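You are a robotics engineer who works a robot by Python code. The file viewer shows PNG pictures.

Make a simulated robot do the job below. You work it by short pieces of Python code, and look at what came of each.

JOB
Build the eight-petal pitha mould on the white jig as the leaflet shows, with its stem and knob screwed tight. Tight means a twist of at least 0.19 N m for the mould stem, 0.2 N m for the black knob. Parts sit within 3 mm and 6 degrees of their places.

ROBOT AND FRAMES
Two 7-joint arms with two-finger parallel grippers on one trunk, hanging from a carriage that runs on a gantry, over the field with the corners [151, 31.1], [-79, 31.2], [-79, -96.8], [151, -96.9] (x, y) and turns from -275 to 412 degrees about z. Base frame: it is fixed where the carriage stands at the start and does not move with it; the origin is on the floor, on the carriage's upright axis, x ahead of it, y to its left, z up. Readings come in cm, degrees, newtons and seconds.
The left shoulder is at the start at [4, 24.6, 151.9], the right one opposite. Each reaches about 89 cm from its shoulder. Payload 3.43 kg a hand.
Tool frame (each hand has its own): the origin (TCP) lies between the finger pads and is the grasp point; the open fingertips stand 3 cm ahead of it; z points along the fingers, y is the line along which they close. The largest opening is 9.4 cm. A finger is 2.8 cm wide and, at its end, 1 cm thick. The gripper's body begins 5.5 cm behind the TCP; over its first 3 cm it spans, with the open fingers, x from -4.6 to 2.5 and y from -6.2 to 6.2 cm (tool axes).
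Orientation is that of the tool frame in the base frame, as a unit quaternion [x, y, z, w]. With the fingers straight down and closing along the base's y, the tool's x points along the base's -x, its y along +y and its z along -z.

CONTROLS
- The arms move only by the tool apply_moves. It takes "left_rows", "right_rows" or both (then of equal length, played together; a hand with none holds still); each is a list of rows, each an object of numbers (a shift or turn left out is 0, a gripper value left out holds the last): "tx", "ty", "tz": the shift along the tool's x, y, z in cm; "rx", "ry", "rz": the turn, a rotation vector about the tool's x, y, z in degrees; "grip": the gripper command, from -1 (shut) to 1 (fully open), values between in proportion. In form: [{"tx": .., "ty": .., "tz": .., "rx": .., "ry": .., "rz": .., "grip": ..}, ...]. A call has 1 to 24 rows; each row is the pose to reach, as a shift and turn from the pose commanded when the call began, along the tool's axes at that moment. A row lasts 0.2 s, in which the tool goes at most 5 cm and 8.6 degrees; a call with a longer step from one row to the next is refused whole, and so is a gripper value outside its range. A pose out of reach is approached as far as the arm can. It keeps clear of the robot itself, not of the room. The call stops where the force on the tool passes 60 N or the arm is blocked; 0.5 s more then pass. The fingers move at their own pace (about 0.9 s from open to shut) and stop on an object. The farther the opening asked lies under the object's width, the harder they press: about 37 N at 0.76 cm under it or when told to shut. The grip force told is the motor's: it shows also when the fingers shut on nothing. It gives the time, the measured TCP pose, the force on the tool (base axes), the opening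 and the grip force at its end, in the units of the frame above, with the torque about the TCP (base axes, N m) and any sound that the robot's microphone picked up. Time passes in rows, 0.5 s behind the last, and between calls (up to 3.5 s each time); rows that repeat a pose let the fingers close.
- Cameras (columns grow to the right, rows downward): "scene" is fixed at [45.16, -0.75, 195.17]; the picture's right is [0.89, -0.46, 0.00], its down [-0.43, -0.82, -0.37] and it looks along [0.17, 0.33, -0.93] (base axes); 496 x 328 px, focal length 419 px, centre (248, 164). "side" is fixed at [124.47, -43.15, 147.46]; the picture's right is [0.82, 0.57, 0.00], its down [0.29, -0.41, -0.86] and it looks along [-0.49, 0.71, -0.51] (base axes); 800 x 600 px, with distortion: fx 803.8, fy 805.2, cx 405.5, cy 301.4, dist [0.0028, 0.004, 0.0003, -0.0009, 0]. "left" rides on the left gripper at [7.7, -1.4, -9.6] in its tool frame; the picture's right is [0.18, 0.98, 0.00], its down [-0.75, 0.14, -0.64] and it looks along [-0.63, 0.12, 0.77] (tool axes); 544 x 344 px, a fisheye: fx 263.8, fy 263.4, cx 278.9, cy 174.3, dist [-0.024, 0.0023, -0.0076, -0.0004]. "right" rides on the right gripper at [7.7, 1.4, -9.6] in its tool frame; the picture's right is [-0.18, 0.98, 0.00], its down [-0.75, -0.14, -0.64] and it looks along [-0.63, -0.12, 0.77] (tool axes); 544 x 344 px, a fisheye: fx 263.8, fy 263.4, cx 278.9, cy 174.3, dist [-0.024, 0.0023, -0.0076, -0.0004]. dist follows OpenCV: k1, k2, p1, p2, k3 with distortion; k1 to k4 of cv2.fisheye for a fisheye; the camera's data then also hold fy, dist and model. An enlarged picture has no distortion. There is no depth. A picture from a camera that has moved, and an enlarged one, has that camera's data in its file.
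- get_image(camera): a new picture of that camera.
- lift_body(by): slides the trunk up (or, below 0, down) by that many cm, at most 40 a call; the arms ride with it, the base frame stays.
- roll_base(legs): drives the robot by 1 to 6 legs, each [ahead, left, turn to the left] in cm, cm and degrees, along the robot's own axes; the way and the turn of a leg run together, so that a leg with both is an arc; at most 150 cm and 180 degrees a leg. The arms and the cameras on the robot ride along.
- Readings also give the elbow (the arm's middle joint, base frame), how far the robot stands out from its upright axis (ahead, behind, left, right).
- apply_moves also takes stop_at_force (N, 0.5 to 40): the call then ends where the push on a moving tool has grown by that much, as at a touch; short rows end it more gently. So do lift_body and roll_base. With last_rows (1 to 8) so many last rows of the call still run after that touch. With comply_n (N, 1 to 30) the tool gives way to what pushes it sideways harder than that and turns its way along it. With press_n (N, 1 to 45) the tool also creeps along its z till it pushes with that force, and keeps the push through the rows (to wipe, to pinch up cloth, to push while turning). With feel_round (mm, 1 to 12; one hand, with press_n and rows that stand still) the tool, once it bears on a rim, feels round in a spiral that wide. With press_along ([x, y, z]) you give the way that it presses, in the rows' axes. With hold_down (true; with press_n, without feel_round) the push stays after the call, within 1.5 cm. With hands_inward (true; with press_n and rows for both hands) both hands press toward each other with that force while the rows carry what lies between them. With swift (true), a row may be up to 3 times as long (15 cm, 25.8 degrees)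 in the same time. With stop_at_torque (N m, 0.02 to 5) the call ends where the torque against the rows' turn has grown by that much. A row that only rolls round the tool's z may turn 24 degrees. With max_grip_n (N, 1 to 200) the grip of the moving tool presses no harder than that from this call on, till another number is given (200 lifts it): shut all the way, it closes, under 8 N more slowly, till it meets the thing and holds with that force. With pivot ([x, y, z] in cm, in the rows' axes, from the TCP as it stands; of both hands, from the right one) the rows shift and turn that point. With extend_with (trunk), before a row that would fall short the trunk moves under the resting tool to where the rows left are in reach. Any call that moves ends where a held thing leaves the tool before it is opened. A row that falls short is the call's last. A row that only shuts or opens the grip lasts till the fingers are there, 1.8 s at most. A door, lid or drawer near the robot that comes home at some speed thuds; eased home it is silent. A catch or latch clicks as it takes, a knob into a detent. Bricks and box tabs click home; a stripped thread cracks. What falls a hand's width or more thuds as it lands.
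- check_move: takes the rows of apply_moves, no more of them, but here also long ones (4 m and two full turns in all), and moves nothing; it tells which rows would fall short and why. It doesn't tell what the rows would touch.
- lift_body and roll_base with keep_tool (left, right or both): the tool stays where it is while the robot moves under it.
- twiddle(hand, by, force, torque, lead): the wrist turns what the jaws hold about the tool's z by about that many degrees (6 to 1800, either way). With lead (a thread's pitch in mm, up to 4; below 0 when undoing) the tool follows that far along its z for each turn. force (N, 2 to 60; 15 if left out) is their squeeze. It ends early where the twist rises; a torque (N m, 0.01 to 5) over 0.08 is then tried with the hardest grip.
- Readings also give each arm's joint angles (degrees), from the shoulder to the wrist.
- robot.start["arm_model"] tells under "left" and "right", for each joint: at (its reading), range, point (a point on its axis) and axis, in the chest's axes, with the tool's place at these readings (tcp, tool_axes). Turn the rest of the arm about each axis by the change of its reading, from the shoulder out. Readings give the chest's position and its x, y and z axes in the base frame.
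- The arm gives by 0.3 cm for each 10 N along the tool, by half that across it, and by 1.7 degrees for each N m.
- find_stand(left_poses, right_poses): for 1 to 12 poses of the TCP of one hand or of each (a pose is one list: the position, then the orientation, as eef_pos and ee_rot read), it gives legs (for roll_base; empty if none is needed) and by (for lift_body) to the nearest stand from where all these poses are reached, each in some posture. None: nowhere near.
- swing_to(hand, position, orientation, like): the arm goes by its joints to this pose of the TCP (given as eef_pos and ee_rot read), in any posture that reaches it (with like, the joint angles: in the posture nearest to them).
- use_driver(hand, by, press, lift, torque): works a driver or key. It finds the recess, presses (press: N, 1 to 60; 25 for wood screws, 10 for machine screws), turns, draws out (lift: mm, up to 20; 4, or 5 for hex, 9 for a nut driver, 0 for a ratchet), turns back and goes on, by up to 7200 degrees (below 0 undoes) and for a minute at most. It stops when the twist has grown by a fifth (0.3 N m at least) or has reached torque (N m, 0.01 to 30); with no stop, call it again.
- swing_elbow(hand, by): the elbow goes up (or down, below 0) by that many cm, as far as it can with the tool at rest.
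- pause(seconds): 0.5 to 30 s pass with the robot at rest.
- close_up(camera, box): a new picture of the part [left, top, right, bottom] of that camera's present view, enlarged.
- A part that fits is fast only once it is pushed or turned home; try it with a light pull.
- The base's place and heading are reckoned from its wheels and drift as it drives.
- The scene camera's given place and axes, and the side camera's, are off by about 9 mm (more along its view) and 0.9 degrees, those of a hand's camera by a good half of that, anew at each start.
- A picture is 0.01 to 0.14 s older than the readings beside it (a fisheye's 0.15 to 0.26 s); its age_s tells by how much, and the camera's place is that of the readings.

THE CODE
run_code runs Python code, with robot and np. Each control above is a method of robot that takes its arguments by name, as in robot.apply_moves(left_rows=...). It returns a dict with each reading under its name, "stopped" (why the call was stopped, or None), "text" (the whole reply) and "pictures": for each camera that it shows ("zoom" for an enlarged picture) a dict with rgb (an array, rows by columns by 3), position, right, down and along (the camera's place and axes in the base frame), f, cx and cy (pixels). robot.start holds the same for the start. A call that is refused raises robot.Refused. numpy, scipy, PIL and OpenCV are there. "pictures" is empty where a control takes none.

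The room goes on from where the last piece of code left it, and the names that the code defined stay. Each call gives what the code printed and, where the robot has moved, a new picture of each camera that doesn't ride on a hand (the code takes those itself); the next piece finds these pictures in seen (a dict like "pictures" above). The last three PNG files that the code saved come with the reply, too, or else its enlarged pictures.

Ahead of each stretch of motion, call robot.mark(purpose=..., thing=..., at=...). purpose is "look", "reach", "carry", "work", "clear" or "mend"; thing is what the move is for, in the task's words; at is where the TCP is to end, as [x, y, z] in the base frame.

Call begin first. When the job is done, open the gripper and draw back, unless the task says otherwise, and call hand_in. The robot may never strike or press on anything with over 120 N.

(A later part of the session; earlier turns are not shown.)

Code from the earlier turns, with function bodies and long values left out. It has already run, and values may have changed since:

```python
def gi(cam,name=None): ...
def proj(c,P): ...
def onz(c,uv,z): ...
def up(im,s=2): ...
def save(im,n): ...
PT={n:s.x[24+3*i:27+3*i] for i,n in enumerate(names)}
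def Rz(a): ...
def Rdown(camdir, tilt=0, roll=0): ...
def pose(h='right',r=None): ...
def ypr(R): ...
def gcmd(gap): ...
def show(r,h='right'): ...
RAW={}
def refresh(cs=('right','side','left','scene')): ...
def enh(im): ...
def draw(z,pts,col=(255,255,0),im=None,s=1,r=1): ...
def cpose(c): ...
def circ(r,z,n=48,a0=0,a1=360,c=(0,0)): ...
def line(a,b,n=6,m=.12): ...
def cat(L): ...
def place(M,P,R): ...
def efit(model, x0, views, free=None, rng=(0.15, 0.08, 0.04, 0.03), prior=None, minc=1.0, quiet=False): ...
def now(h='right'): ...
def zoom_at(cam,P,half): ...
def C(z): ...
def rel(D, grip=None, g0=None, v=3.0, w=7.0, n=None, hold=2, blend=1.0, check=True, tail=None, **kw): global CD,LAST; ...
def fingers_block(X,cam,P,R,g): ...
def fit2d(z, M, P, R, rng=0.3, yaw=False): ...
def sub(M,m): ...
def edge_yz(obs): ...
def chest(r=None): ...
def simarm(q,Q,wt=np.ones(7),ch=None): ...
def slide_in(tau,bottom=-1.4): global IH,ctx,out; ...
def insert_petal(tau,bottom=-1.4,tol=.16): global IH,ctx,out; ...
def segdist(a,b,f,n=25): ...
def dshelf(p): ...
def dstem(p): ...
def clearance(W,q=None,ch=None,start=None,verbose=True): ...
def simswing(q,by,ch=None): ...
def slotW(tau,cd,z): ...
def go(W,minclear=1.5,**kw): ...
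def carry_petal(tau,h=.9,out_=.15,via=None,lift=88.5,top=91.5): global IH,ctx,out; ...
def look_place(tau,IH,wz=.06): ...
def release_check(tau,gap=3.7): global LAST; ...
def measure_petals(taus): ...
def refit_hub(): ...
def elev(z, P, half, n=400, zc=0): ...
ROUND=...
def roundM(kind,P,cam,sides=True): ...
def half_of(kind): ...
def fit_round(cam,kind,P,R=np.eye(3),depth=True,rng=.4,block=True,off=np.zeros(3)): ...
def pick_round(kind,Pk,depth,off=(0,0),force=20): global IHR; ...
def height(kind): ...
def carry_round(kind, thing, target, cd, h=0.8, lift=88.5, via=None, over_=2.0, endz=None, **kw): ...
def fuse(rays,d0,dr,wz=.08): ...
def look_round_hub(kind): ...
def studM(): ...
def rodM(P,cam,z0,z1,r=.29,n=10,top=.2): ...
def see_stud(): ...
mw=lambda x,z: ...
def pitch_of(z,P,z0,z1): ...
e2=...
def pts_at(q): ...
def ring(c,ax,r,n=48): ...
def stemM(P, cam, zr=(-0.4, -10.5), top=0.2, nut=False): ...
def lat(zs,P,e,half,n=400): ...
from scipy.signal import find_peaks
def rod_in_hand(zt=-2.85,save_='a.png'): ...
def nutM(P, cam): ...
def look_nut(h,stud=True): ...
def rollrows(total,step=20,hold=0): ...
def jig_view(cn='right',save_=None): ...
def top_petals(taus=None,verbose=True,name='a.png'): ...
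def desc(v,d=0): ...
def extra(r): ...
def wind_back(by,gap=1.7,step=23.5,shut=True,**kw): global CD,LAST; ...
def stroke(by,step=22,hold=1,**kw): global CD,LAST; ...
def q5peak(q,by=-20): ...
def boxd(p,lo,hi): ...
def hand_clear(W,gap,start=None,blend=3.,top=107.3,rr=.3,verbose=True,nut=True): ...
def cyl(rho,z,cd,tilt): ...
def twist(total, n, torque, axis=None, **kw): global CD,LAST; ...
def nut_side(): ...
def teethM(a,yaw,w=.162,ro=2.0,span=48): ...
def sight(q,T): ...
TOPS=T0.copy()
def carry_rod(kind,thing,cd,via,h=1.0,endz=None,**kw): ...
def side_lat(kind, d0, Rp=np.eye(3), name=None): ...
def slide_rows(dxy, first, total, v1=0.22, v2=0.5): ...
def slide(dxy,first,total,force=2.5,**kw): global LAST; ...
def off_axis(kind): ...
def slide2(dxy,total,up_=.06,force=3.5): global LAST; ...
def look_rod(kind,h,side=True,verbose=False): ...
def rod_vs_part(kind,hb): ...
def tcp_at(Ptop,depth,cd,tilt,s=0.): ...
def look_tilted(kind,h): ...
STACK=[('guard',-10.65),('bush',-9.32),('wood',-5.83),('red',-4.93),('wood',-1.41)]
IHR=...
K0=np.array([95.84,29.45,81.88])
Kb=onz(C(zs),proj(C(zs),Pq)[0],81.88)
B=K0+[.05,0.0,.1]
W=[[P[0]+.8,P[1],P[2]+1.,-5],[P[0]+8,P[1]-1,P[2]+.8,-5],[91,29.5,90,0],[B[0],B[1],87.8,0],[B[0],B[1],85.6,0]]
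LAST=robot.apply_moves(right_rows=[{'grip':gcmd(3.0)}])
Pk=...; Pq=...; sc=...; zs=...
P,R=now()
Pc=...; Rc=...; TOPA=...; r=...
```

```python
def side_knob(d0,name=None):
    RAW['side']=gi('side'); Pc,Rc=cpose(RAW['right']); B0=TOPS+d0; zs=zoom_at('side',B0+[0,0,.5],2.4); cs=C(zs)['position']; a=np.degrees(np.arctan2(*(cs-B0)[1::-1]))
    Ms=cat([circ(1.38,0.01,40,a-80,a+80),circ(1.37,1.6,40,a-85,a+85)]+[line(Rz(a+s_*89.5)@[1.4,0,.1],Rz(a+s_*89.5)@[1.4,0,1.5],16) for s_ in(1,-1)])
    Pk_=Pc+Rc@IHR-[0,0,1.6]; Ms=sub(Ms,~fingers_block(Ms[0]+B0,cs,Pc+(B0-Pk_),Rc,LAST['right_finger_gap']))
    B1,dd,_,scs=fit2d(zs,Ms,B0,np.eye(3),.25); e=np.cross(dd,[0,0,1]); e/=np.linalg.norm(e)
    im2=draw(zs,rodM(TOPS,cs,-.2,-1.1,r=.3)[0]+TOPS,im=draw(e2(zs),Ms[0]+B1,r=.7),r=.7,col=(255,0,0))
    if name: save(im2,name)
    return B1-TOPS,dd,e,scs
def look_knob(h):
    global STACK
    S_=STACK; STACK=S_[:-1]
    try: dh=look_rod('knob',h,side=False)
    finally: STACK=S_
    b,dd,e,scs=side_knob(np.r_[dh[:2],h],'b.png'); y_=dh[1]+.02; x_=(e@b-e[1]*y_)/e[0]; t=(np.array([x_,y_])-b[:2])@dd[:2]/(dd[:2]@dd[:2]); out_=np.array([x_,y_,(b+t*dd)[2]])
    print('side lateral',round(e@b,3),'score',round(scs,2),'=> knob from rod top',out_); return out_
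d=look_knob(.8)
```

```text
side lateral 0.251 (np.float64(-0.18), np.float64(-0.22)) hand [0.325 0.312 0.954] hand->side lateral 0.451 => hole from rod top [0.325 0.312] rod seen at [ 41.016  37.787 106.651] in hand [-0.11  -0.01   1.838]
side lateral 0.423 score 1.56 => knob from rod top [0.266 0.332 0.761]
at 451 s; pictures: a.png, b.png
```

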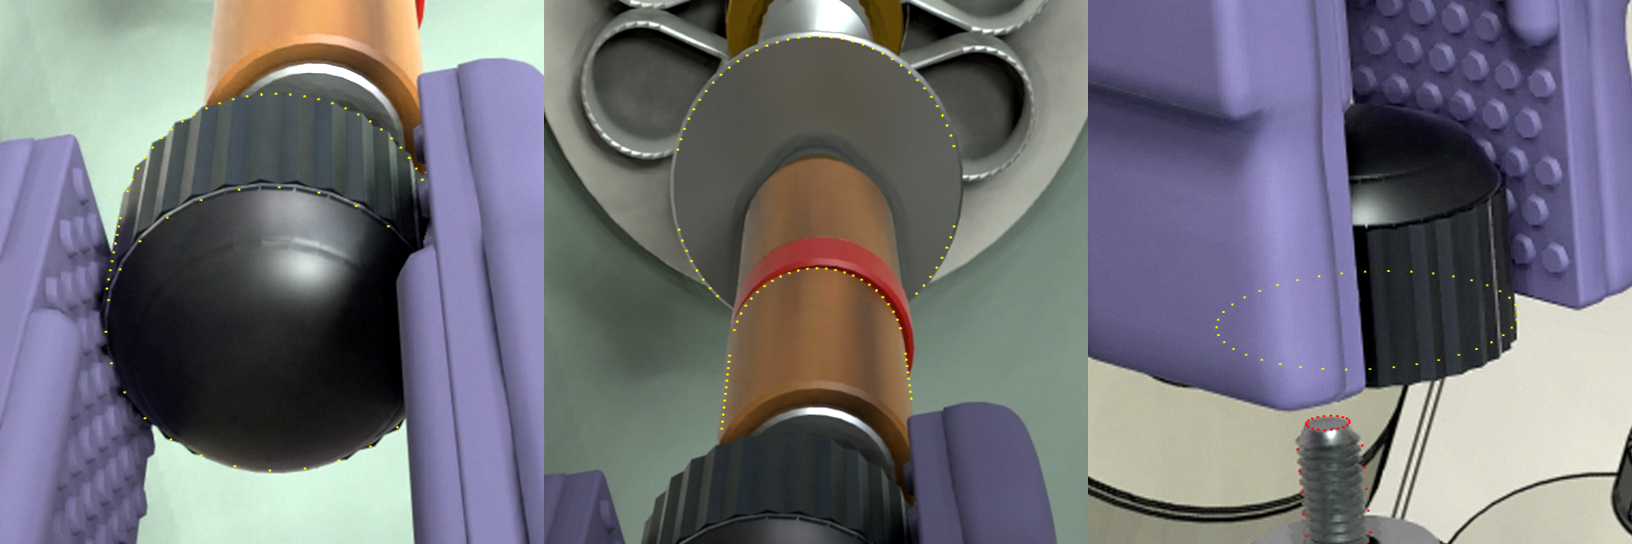

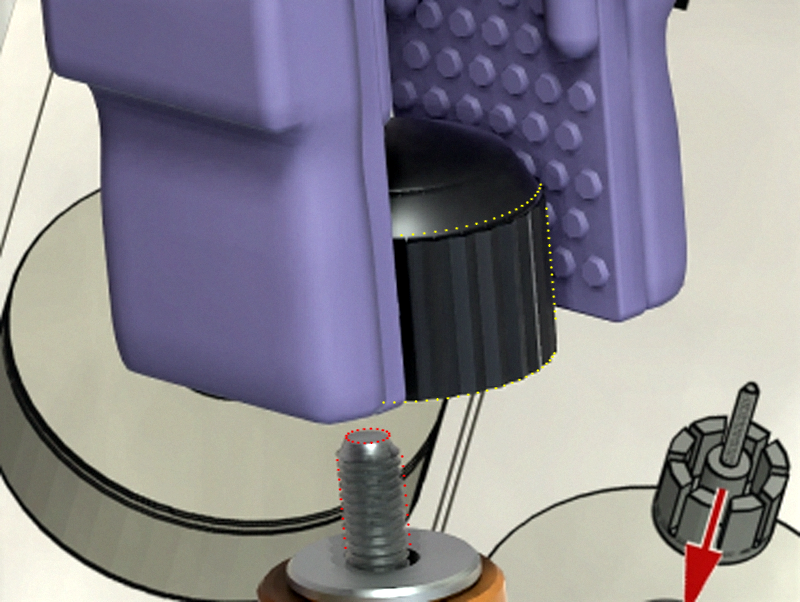

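```python
r=rel([[-.26,-.30,-.5]],v=.35,hold=2)
d=look_knob(.26)
```

```text
t 452.5 P [ 40.97  37.72 110.7 ] ypr [ 0.12 -0.23 -0.23] F [-0.9, 0.3, -1.0] T [0.03, 0.01, -0.01] gap 2.72 gf 22.0 q [95.2, -2.0, -112.4, 84.3, -67.8, 7.6, 97.4] stopped: None
["right joints allow a turn about the tool's z of: [80.0, -290.0]"]
side lateral -0.204 (np.float64(-0.21), np.float64(-0.22)) hand [ 0.083 -0.065  0.462] hand->side lateral 0.011 => hole from rod top [ 0.083 -0.065] rod seen at [ 40.908  37.882 106.69 ] in hand [-0.106 -0.021  1.838]
side lateral -0.176 score 1.28 => knob from rod top [-0.205 -0.045  0.091]
at 453 s; pictures: scene, side, a.png, b.png
```

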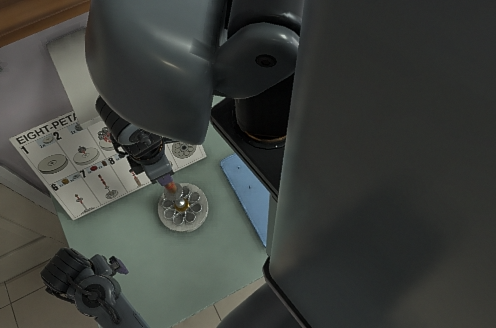

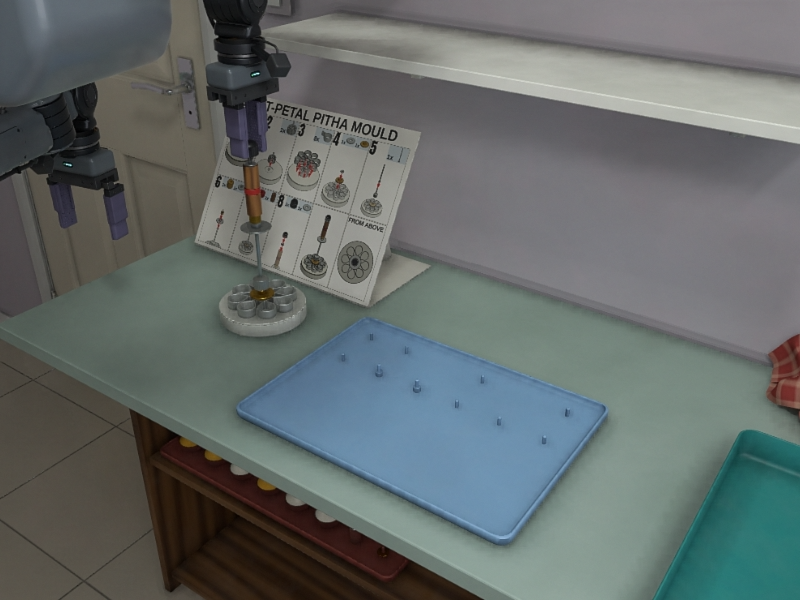

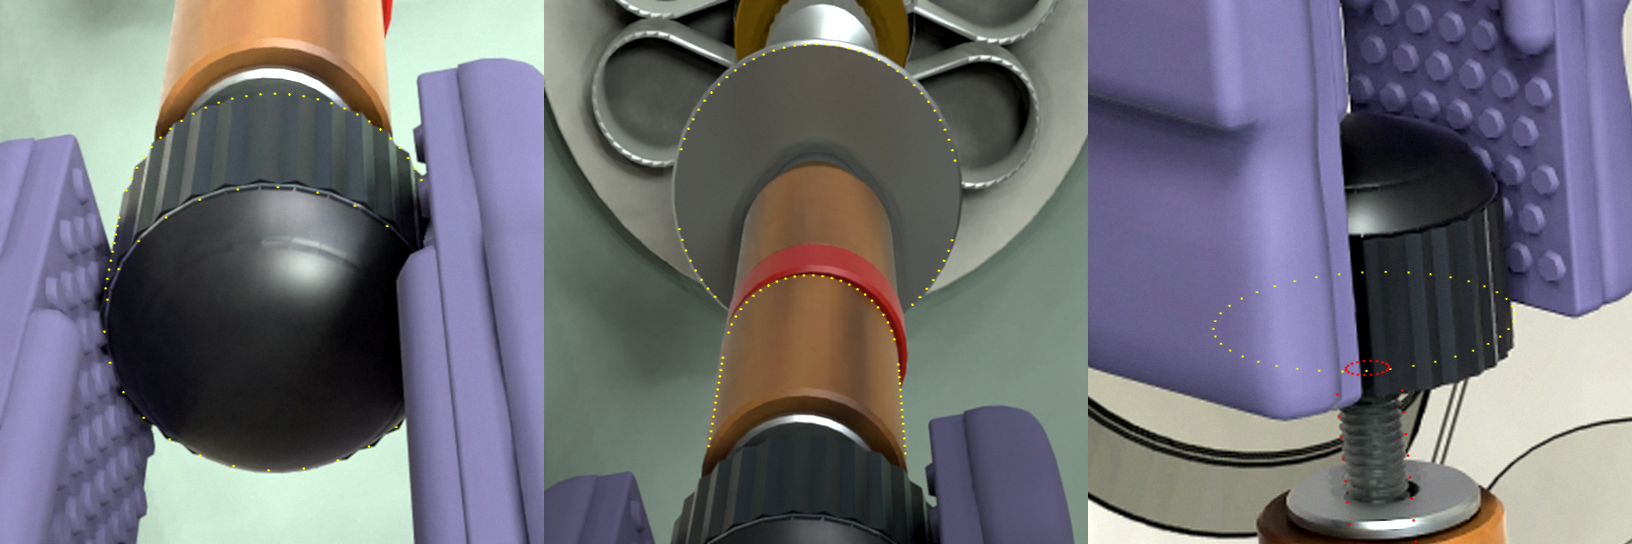

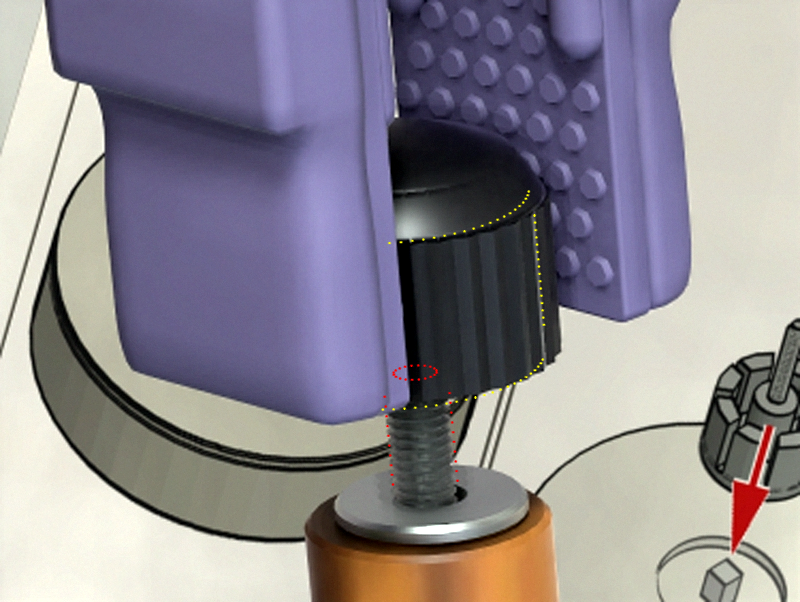

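```python
mv=slide([0.,.025],1.2,1.35,force=3.,v1=.14,v2=.14)
refresh(('right','side'))
b,dd,e,scs=side_knob(np.array([0,0,.2+mv[2]]),'b.png'); print(b,e@b,scs)
Pc,Rc=cpose(RAW['right']); save(up(enh(zoom_at('right',Pc+Rc@[0,0,3.5],2.6)['rgb']),2),'a.png')
```

```text
t 455.0 P [ 41.04  37.69 109.66] ypr [ 0.11 -0.11 -0.23] F [-0.1, 0.2, 1.2] T [0.0, -0.02, 0.02] gap 2.72 gf 21.6 q [94.1, -2.3, -113.1, 83.5, -67.2, 6.8, 96.9] stopped: stopped in row 10 (right hand): the force on the tool changed by as much as was asked; the commanded pose now lies on the row's line, as far along as the tool got
moved [ 0.105 -0.022 -0.967] [67.81, 35.64, 146.83] [54.7, -5.08, 145.65]
[-0.066 -0.167 -0.967] -0.1651648978132319 1.3168163829714956
at 455 s; pictures: scene, side, b.png, a.png
```

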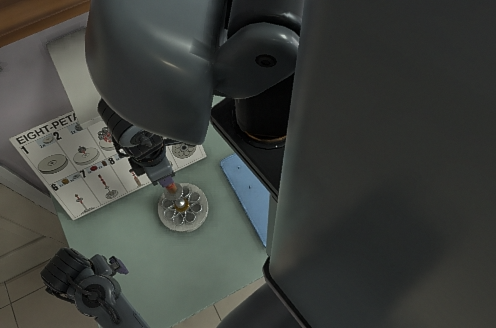

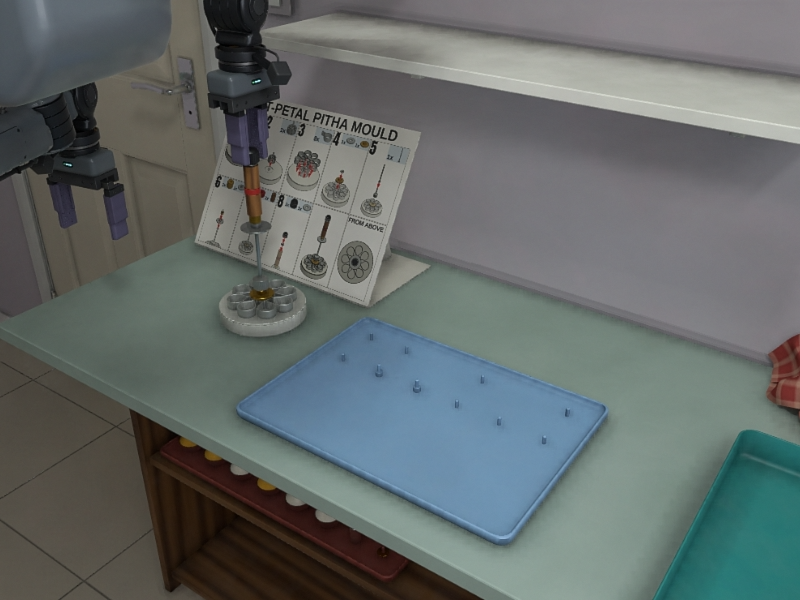

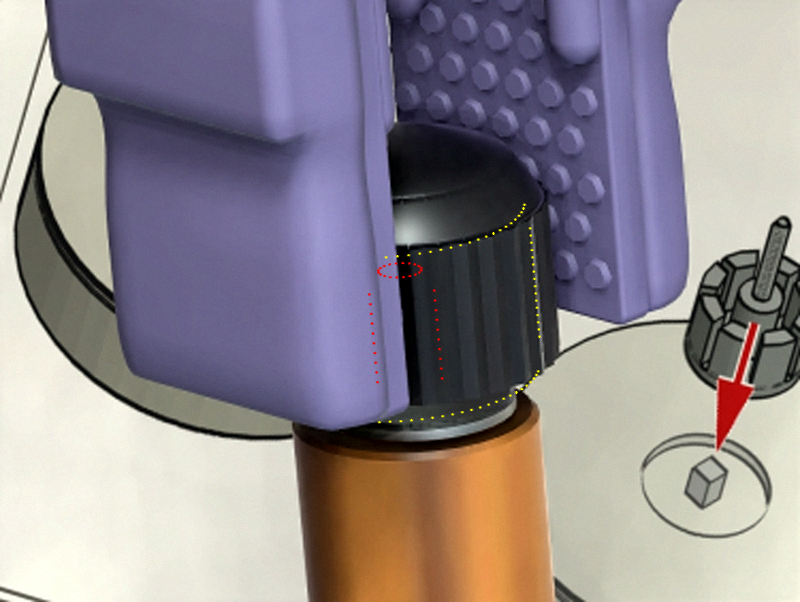

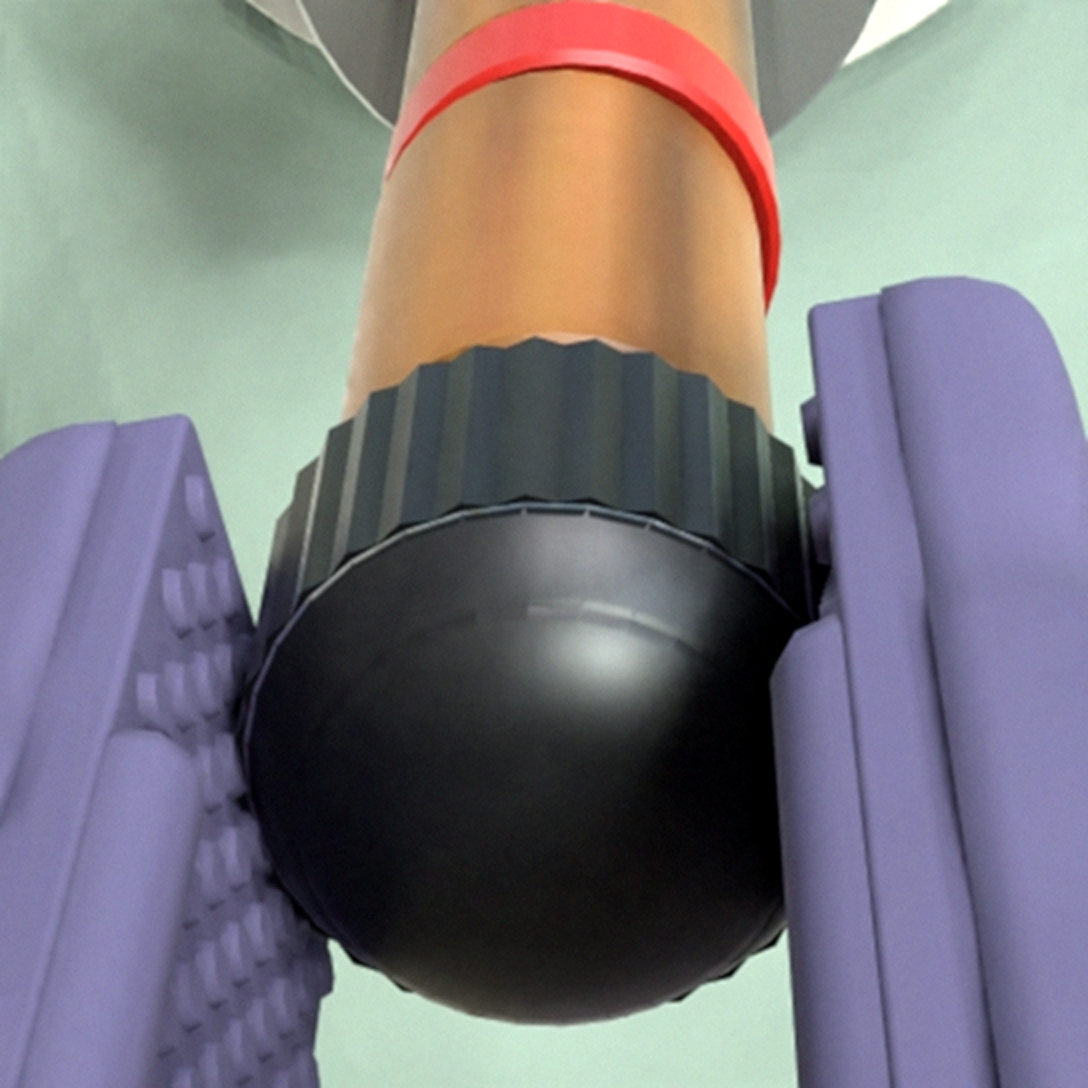

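```python
def knob_h(name='b.png',h0=-.9):
    # height of the knob's lower edge (against the rod top), from the side camera, with its axis on the rod
    RAW['side']=gi('side'); RAW['right']=gi('right'); Pc,Rc=cpose(RAW['right']); zs=zoom_at('side',TOPS+[0,0,-.6],2.6); cs=C(zs)['position']; a=np.degrees(np.arctan2(*(cs-TOPS)[1::-1]))
    Ms=cat([circ(1.38,0.01,50,a-70,a+70),circ(1.37,1.6,50,a-70,a+70)]); off=np.r_[TOPS[:2]-Pc[:2],TOPS[2]-TOPA[2]]
    Ms=sub(Ms,~fingers_block(Ms[0]+TOPS+[0,0,h0],cs,Pc+off,Rc,LAST['right_finger_gap']))
    if len(Ms[0])<10: save(enh(zs['rgb']),name); return None
    x=efit(lambda x,z_:place(Ms,TOPS+[0,0,x[0]],np.eye(3)),[h0],[zs],rng=(.1,.05,.03),quiet=True); save(draw(e2(zs),Ms[0]+TOPS+[0,0,x[0]],r=.6),name); return round(x[0],3)
print(knob_h(h0=-.85))
robot.mark(purpose='work',thing='black knob',at=[41.05,37.72,109.6])
if stroke(72,step=14,hold=2,press_n=4,stop_at_torque=.15): print(knob_h(h0=-.87))
Pc,Rc=cpose(RAW['right']); P1,d,z,im,sc=fit_round('right','knob',Pc+Rc@IHR,depth=False,rng=.2); print(Pc,Rc.T@(P1-Pc)); save(im,'a.png')
```

```text
-0.892
t 457.2 P [ 40.98  37.66 109.57] ypr [-72.18   0.09   0.07] F [0.4, -0.1, 5.0] T [-0.03, -0.04, 0.02] gap 2.72 gf 21.6 q [85.0, -0.2, -100.7, 80.1, -78.7, -3.0, 163.2] stopped: None
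["right joints allow a turn about the tool's z of: [10.0, -360.0]"] [68.6, 35.53, 142.44]
-0.893
[ 40.991  37.713 109.758] [-0.09  -0.015  1.839]
at 457 s; pictures: scene, side, b.png, a.png
```

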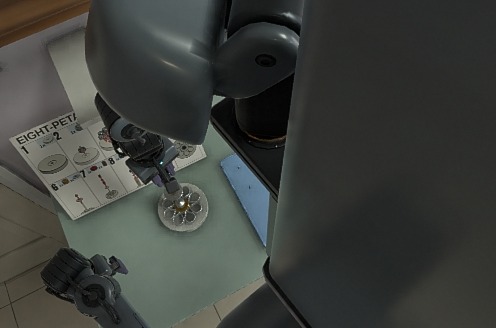

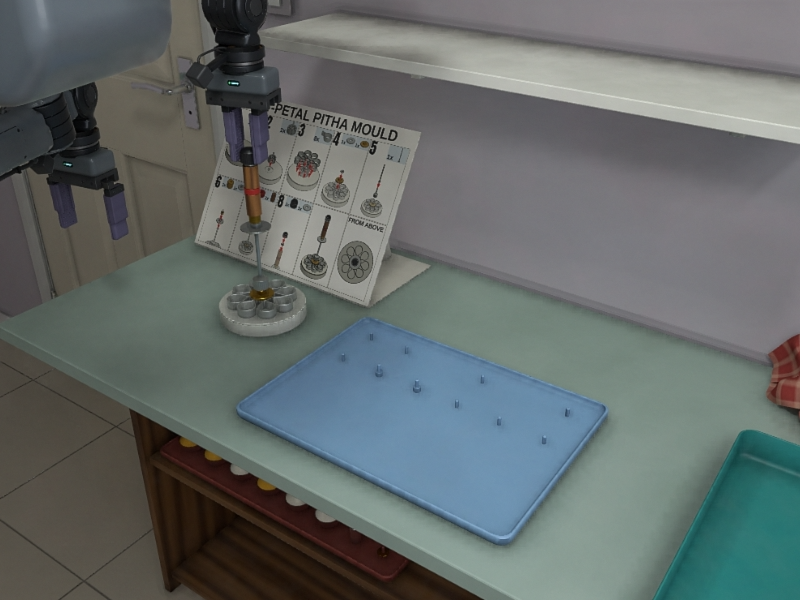

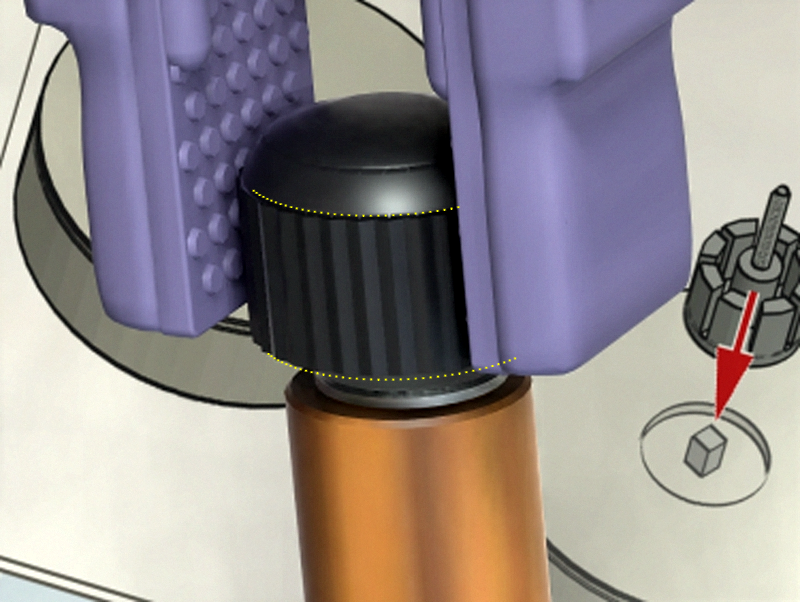

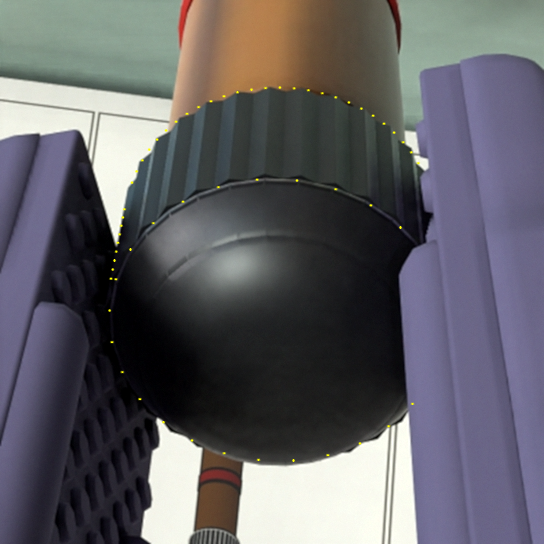

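```python
P,R=now(); R=Rdown(*ypr(R)); D_=np.array([.06,.03,105.55-P[2]]); print(P,D_); g=gcmd(3.9)
rows=[{'grip':g}]
for f_,a_ in((.12,2),(.42,8),(.75,16),(.94,24),(1.,32)):
    t=R.T@(D_*f_); rows.append(dict(tx=round(t[0],3),ty=round(t[1],3),tz=round(t[2],3),rz=-a_,grip=g))
for a_ in list(np.linspace(50,300,12))+[311,315,315]: rows.append(dict(rows[5],rz=-round(float(a_),2)))
rows=[{k:float(v) for k,v in r_.items()} for r_ in rows]; print(len(rows))
t=robot.check_move(right_rows=rows)['text']; print(t)
if 'short' not in t:
    robot.mark(purpose='work',thing='black knob',at=[41.05,37.75,105.3])
    LAST=robot.apply_moves(right_rows=rows); show(LAST); print(extra(LAST),LAST['right_elbow']); CD=ypr(pose()[1])[0]
    refresh(('right','side')); Pc,Rc=cpose(RAW['right']); K1=np.r_[TOPA[:2],TOPA[2]-.9+1.6]
    P1,d,z,im,sc=fit_round('right','knob',K1,depth=False,rng=.3); P1=onz(C(z),proj(C(z),P1)[0],K1[2]); print(Pc,'knob in tool',Rc.T@(P1-Pc),sc); save(im,'a.png')
    save(enh(zoom_at('side',TOPS-(0,0,1.5),5)['rgb']),'b.png')
```

```text
[ 40.988  37.697 109.702] [ 0.06   0.03  -4.152]
21
every row is in reach
t 462.6 P [ 41.2   37.74 105.25] ypr [-116.66    0.32    0.07] F [-0.1, 0.0, -0.1] T [0.02, 0.02, 0.0] gap 3.91 gf 0.1 q [98.4, -8.8, -129.0, 82.4, -50.6, 13.4, -139.6] stopped: None
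["right joints allow a turn about the tool's z of: [330.0, -40.0]"] [64.77, 34.21, 148.67]
[ 41.138  37.861 105.129] knob in tool [ 0.2   -0.011 -2.669] 2.019012025828733
at 463 s; pictures: scene, side, a.png, b.png
```

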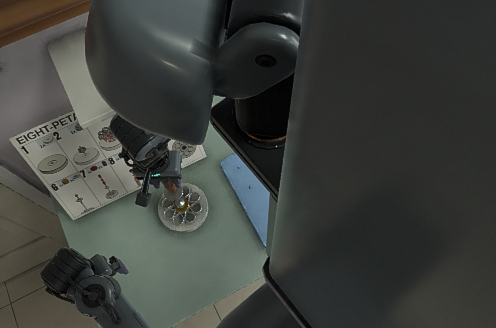

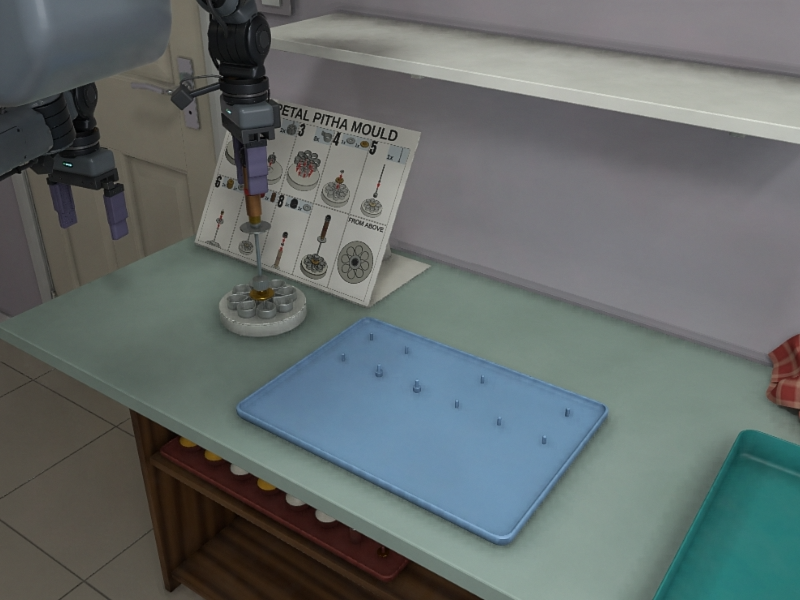

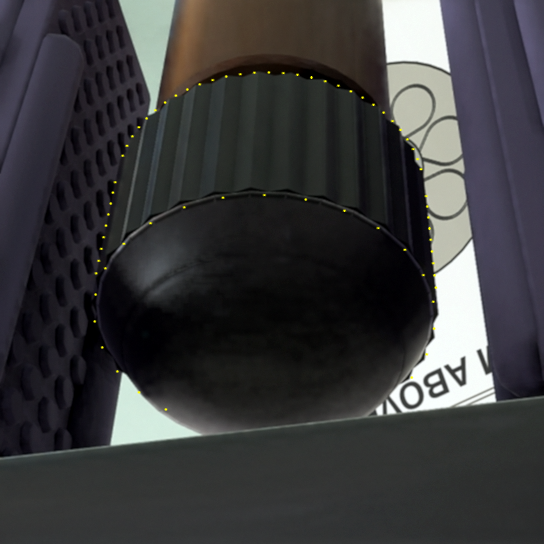

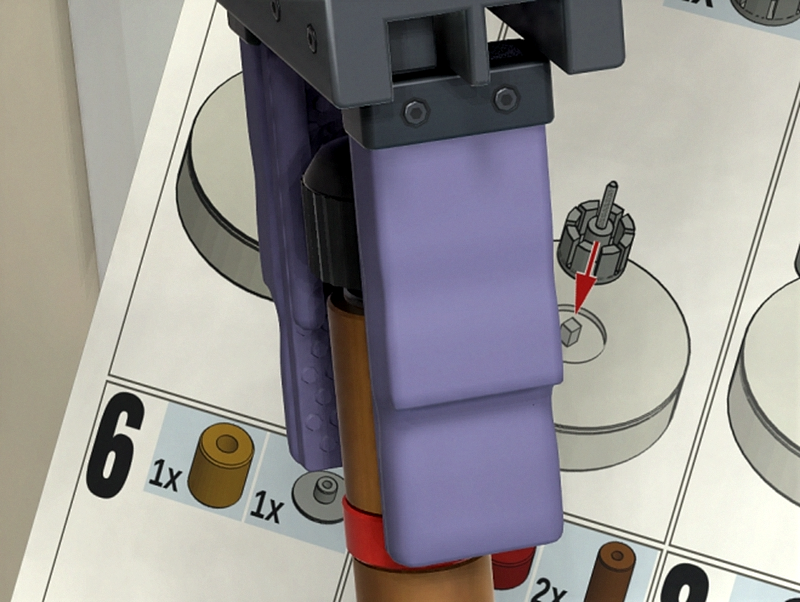

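```python
P1,d,z,im,sc=fit_round('right','knob',K1,depth=True,rng=.3); print('hand fit with depth',Rc.T@(P1-Pc))
# side view: outline of the near finger against the rod's axis
zs=zoom_at('side',TOPS-(0,0,3),3.2); cs=C(zs); dd=(TOPS-cs['position'])*[1,1,0]; dd/=np.linalg.norm(dd); e=np.cross(dd,[0,0,1])
near=Rc[:,1]*np.sign(Rc[:,1]@-dd); print('tool x along e',round(Rc[:,0]@e,2),'near along e',round(near@e,2))
for zz in(-3.6,-4.2):
    Q0=TOPS+[0,0,zz]+near*2.3; t,g=lat(zs,Q0,e,2.2); k=find_peaks(g,height=g.max()*.25)[0]; print(zz,t[k].round(2))
G_=np.array([[sx*1.42,sy,zz] for sx in(1,-1) for sy in(1.955,2.9) for zz in np.linspace(1.4,3,8)]); G_[:,1]*=np.sign(near@Rc[:,1])
save(draw(e2(zs),G_@Rc.T+np.r_[TOPS[:2],Pc[2]],r=.8),'a.png')
```

```text
fit [ 41.107  37.745 107.731] sd [0.007 0.009 0.014] n [64] med 0.65 inl 0.75
hand fit with depth [ 0.142 -0.024 -2.601]
tool x along e -0.95 near along e 0.3
-3.6 [-2.14 -1.9  -1.34  1.6 ]
-4.2 [-1.97 -1.89 -1.83  1.6 ]
at 463 s; pictures: a.png
```

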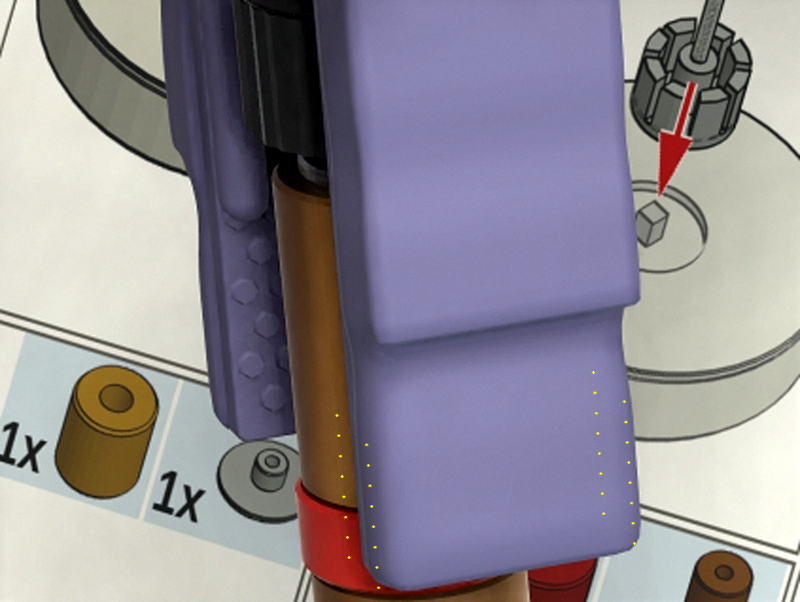

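```python
LAST=robot.apply_moves(right_rows=[{'tx':.08,'tz':-.18},{'tx':.13,'tz':-.3},{'tx':.13,'tz':-.3,'grip':-1.}],max_grip_n=25); show(LAST)
if LAST['right_finger_gap']>2.6 and stroke(318,hold=2,press_n=3,stop_at_torque=.15):
    print(knob_h(h0=-.97)); Pc,Rc=cpose(RAW['right'])
    P1,d,z,im,sc=fit_round('right','knob',Pc+Rc@[0,0,-2.3],depth=True,rng=.3); print('knob in tool',Rc.T@(P1-Pc)); save(im,'a.png')
    save(enh(zoom_at('side',TOPS-(0,0,2.5),4)['rgb']),'c.png')
```

```text
t 464.1 P [ 41.05  37.61 105.6 ] ypr [-116.81    0.32    0.08] F [0.1, 1.1, 0.7] T [0.02, 0.01, -0.05] gap 2.68 gf 21.8 q [98.8, -8.7, -128.6, 82.9, -50.8, 13.4, -139.2] stopped: None
t 468.3 P [ 41.06  37.56 105.6 ] ypr [-75.46  -0.07   0.09] F [-0.3, 1.0, 3.5] T [0.05, -0.05, 0.03] gap 2.7 gf 21.0 q [72.0, -0.1, -89.7, 73.3, -85.0, -17.3, 158.7] stopped: None
["right joints allow a turn about the tool's z of: [10.0, -360.0]"] [68.98, 34.57, 135.25]
-1.016
fit [ 41.034  37.649 107.806] sd [0.006 0.017 0.022] n [32] med 1.11 inl 0.59
knob in tool [ 0.002  0.011 -2.286]
at 468 s; pictures: scene, side, b.png, a.png, c.png
```

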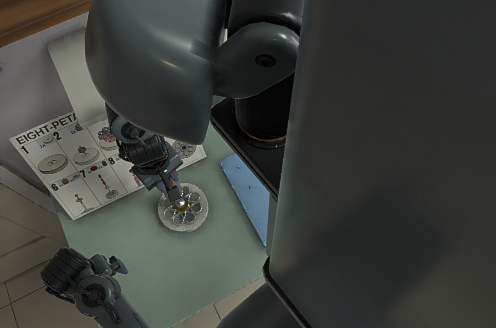

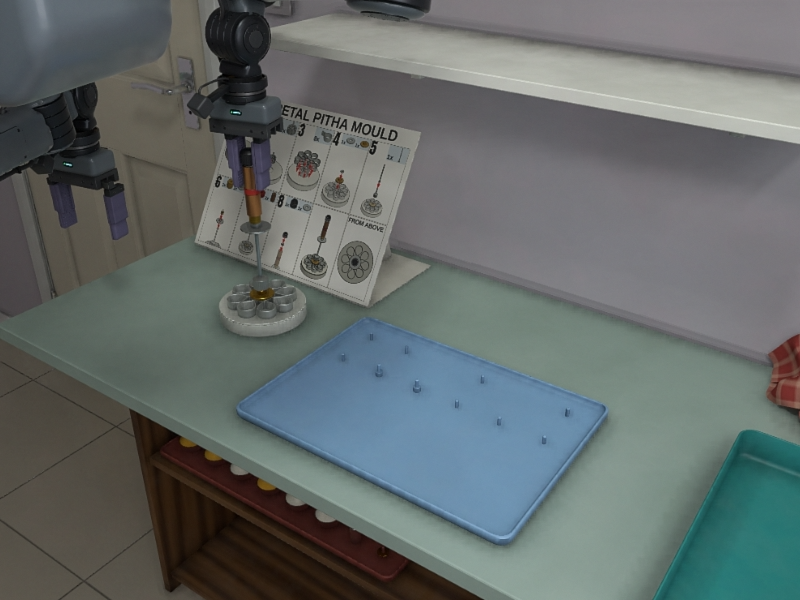

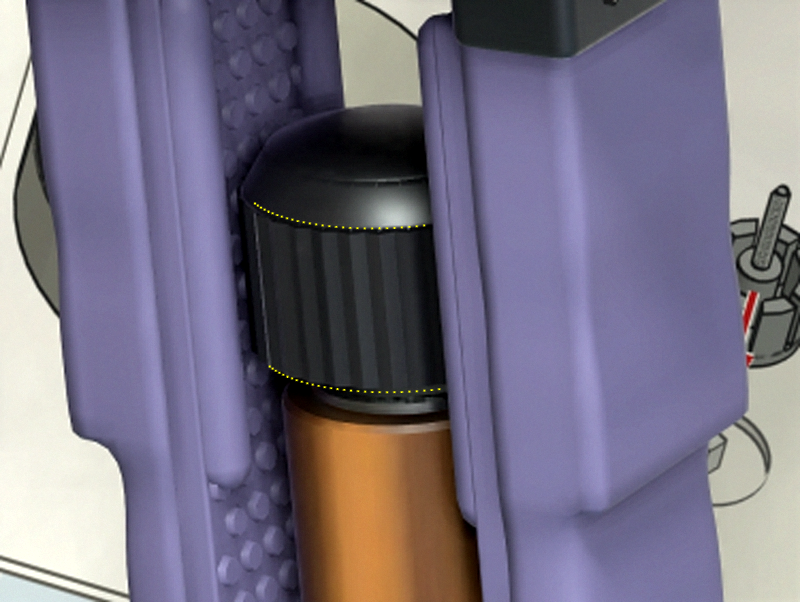

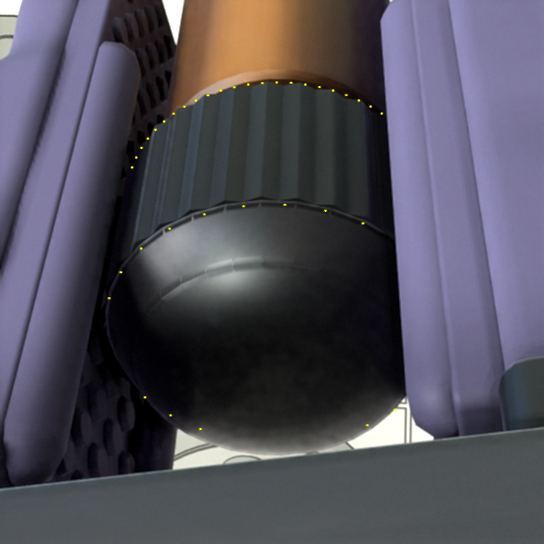

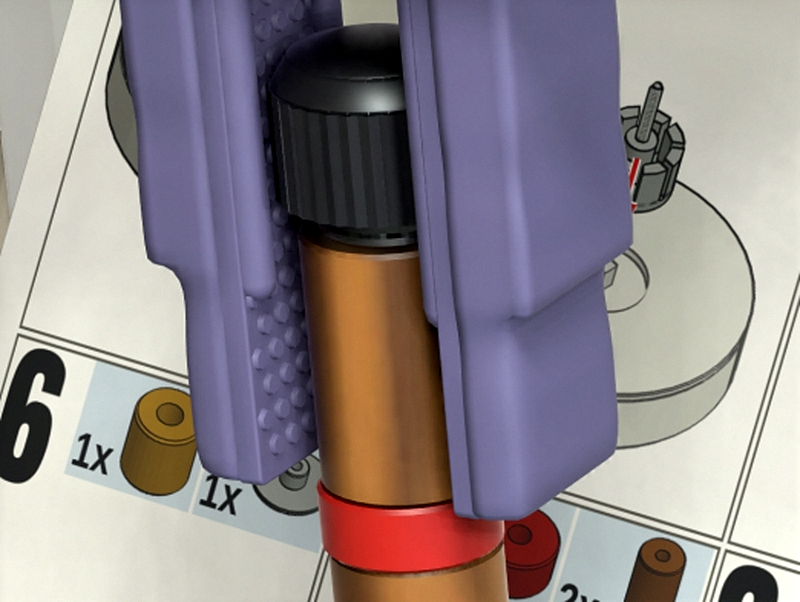

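```python
import inspect
P,R=pose()
robot.mark(purpose='work',thing='black knob',at=[41.06,37.56,105.5])
ok=wind_back(318,gap=3.9)
if ok:
    print('h after regrip',knob_h('a.png',h0=-1.02))
    stroke(318,hold=2,press_n=3,stop_at_torque=.15)
    print('h',knob_h('b.png',h0=-1.1))
```

```text
t 473.6 P [ 40.88  37.72 105.43] ypr [-117.07    0.41    0.02] F [0.4, -0.5, 0.3] T [0.02, 0.0, 0.02] gap 2.71 gf 21.7 q [98.1, -8.7, -128.4, 82.4, -51.1, 13.1, -139.4] stopped: None
["right joints allow a turn about the tool's z of: [330.0, -40.0]"] [64.45, 34.59, 148.59]
h after regrip -0.997
t 477.7 P [ 40.83  37.65 105.34] ypr [-75.3   0.    0. ] F [0.0, -1.1, 3.1] T [-0.06, -0.08, 0.04] gap 2.71 gf 21.2 q [71.4, -0.3, -89.3, 72.7, -85.0, -17.8, 158.0] stopped: None
["right joints allow a turn about the tool's z of: [10.0, -360.0]"] [68.95, 34.22, 135.11]
h -1.07
at 478 s; pictures: scene, side, a.png, b.png
```

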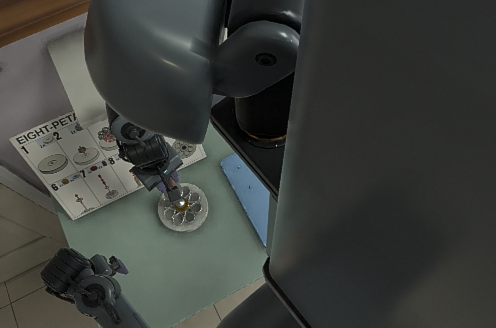

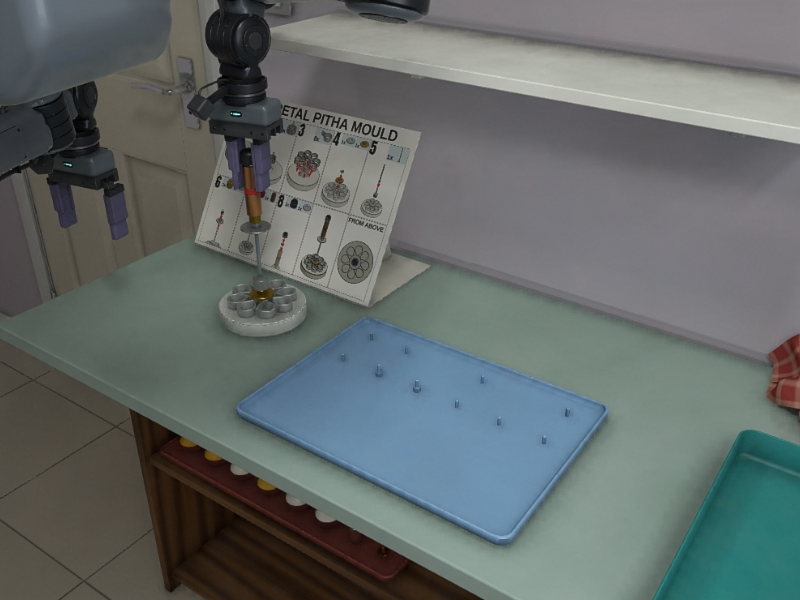

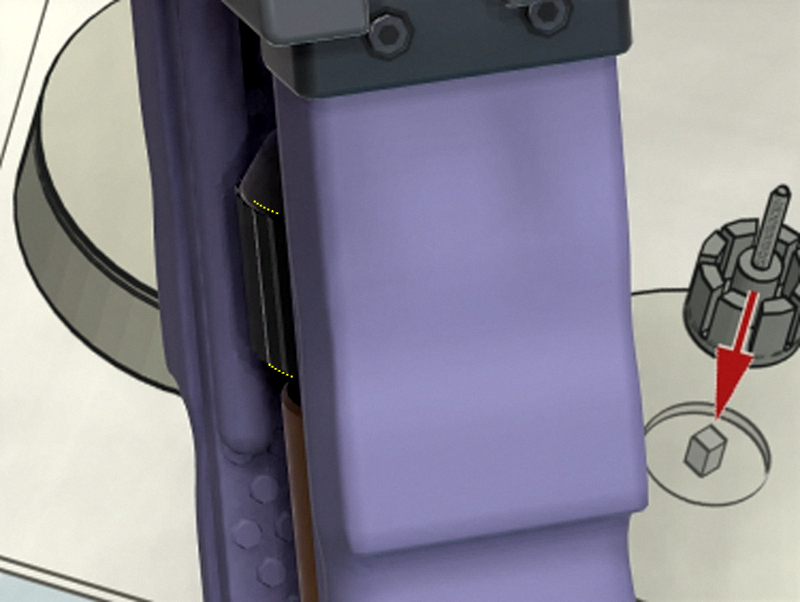

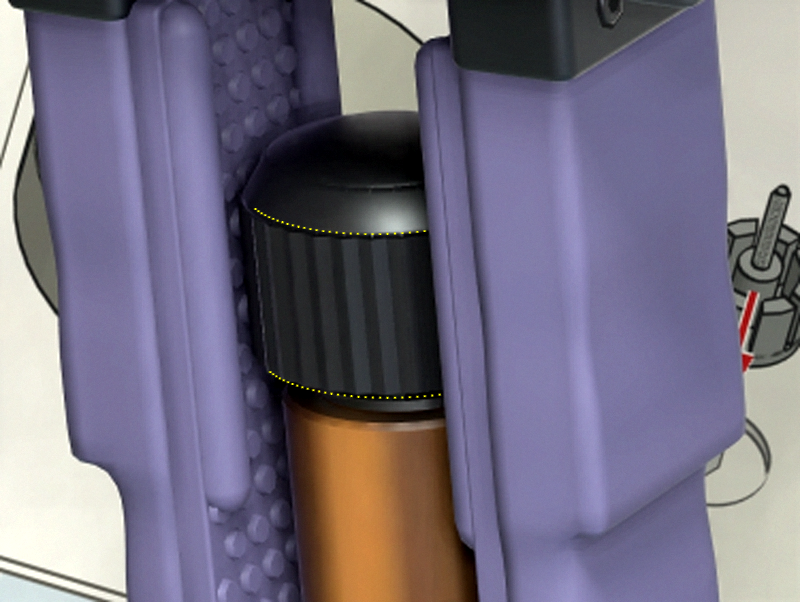

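```python
print(STACK)
RAW['side']=gi('side')
z=zoom_at('side',TOPS+[0,0,-3],5.5); save(enh(z['rgb']),'a.png')
print(LAST['text'])
print(cpose(gi('right')))
```

```text
[('guard', -10.65), ('bush', -9.32), ('wood', -5.83), ('red', -4.93), ('wood', -1.41), ('wash', -1.19)]
clock: 477.7
left_eef_pos: [17.3, 25.43, 96.37]
left_ee_rot: [0.77, -0.638, -0.001, 0.0]
left_contact_force: [0.2, -1.2, -0.6]
left_mean force: [0.21, -0.28, -0.23]
left_wrist_torque: [-0.01, -0.04, -0.01]
left_finger_gap: 9.38
left_gripper_force: 0.1
left_joint angles: [-9.6, 0.7, 7.2, 109.9, 10.2, -100.6, -17.0]
left_elbow: [29.17, -8.57, 112.04]
right_eef_pos: [40.83, 37.65, 105.34]
right_ee_rot: [0.792, -0.611, 0.0, 0.0]
right_contact_force: [0.0, -1.1, 3.1]
right_mean force: [0.45, -0.5, 3.45]
right_wrist_torque: [-0.06, -0.08, 0.04]
right_finger_gap: 2.71
right_gripper_force: 21.2
right_joint angles: [71.4, -0.3, -89.3, 72.7, -85.0, -17.8, 158.0]
right_elbow: [68.95, 34.22, 135.11]
right joints allow a turn about the tool's z of: [10.0, -360.0]
trunk travel left (down, up): [-61.0, 17.1]
robot x, y, heading: [54.7, -5.22, 100.9]
stands out: [53.0, 9.4, 37.3, 30.4]
chest position: [54.63, -5.14, 145.83]
chest axes: [[-0.1855, 0.9827, 0.0001], [-0.9827, -0.1855, -0.0001], [0.0, -0.0001, 1.0]]
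(array([ 40.987,  37.73 , 105.223]), array([[ 0.255, -0.967, -0.   ],
       [-0.967, -0.255, -0.002],
       [ 0.002,  0.001, -1.   ]]))
at 478 s; pictures: a.png
```

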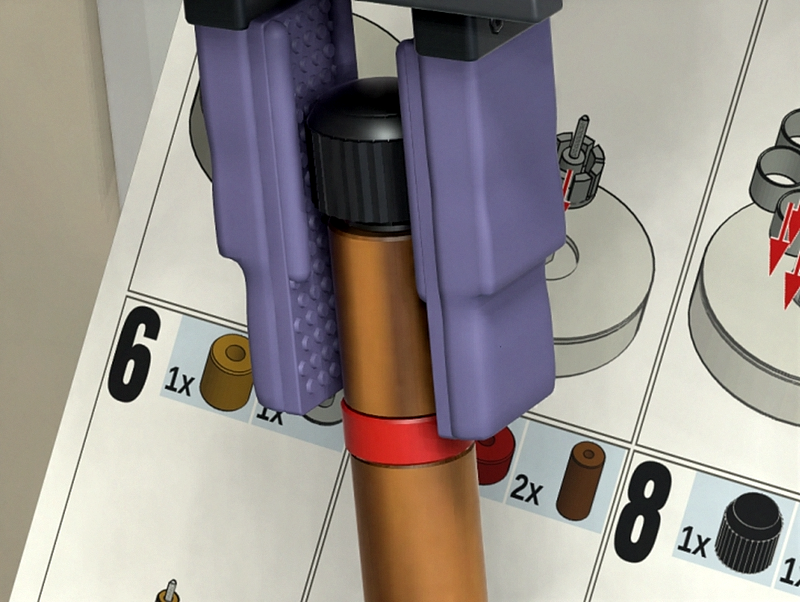

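```python
def wind_back2(by,gap=3.9,step=23.5,rise=0.,shut=True,dxy=(0,0),**kw):
    global LAST,CD
    P,R=pose(); d=R.T@np.r_[dxy,rise]
    rr=rollrows(-by,step,0); rows=[dict(r_,grip=gcmd(gap),tx=round(float(d[0]*min(1,(i+1)/6)),3),ty=round(float(d[1]*min(1,(i+1)/6)),3),tz=round(float(d[2]*min(1,(i+1)/6)),3)) for i,r_ in enumerate(rr)]
    if LAST['right_finger_gap']<gap-.3: rows=[{'grip':gcmd(gap)}]+rows
    if shut: rows+=[rows[-1],dict(rows[-1],grip=-1.)]
    t=robot.check_move(right_rows=rows)['text']
    if 'short' in t: print('CHECK',t); return False
    LAST=robot.apply_moves(right_rows=rows,**kw); show(LAST); print(extra(LAST),LAST['right_elbow']); CD=ypr(pose()[1])[0]; return True
robot.mark(purpose='work',thing='black knob',at=[41.0,37.65,105.6])
if wind_back2(318,rise=.35):
    print(cpose(gi('right'))[0])
    stroke(318,step=16,hold=2,stop_at_torque=.1)
    print('h',knob_h('b.png',h0=-1.15)); print(cpose(gi('right'))[0])
```

```text
t 483.3 P [ 40.9   37.63 105.52] ypr [-117.07    0.22    0.14] F [-1.3, -0.5, 0.9] T [0.05, 0.03, -0.03] gap 2.65 gf 21.9 q [98.3, -8.4, -127.7, 82.7, -52.0, 13.0, -139.7] stopped: None
["right joints allow a turn about the tool's z of: [330.0, -40.0]"] [64.92, 34.36, 148.49]
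[ 41.048  37.651 105.534]
t 488.9 P [ 41.01  37.55 105.58] ypr [-74.73  -0.07   0.09] F [-0.3, -0.1, -2.2] T [0.0, -0.01, -0.03] gap 2.67 gf 20.9 q [79.1, -0.9, -100.5, 75.7, -77.3, -8.0, 162.0] stopped: None
["right joints allow a turn about the tool's z of: [10.0, -360.0]"] [68.43, 35.27, 138.81]
h -1.149
[ 41.046  37.617 105.446]
at 489 s; pictures: scene, side, b.png
```

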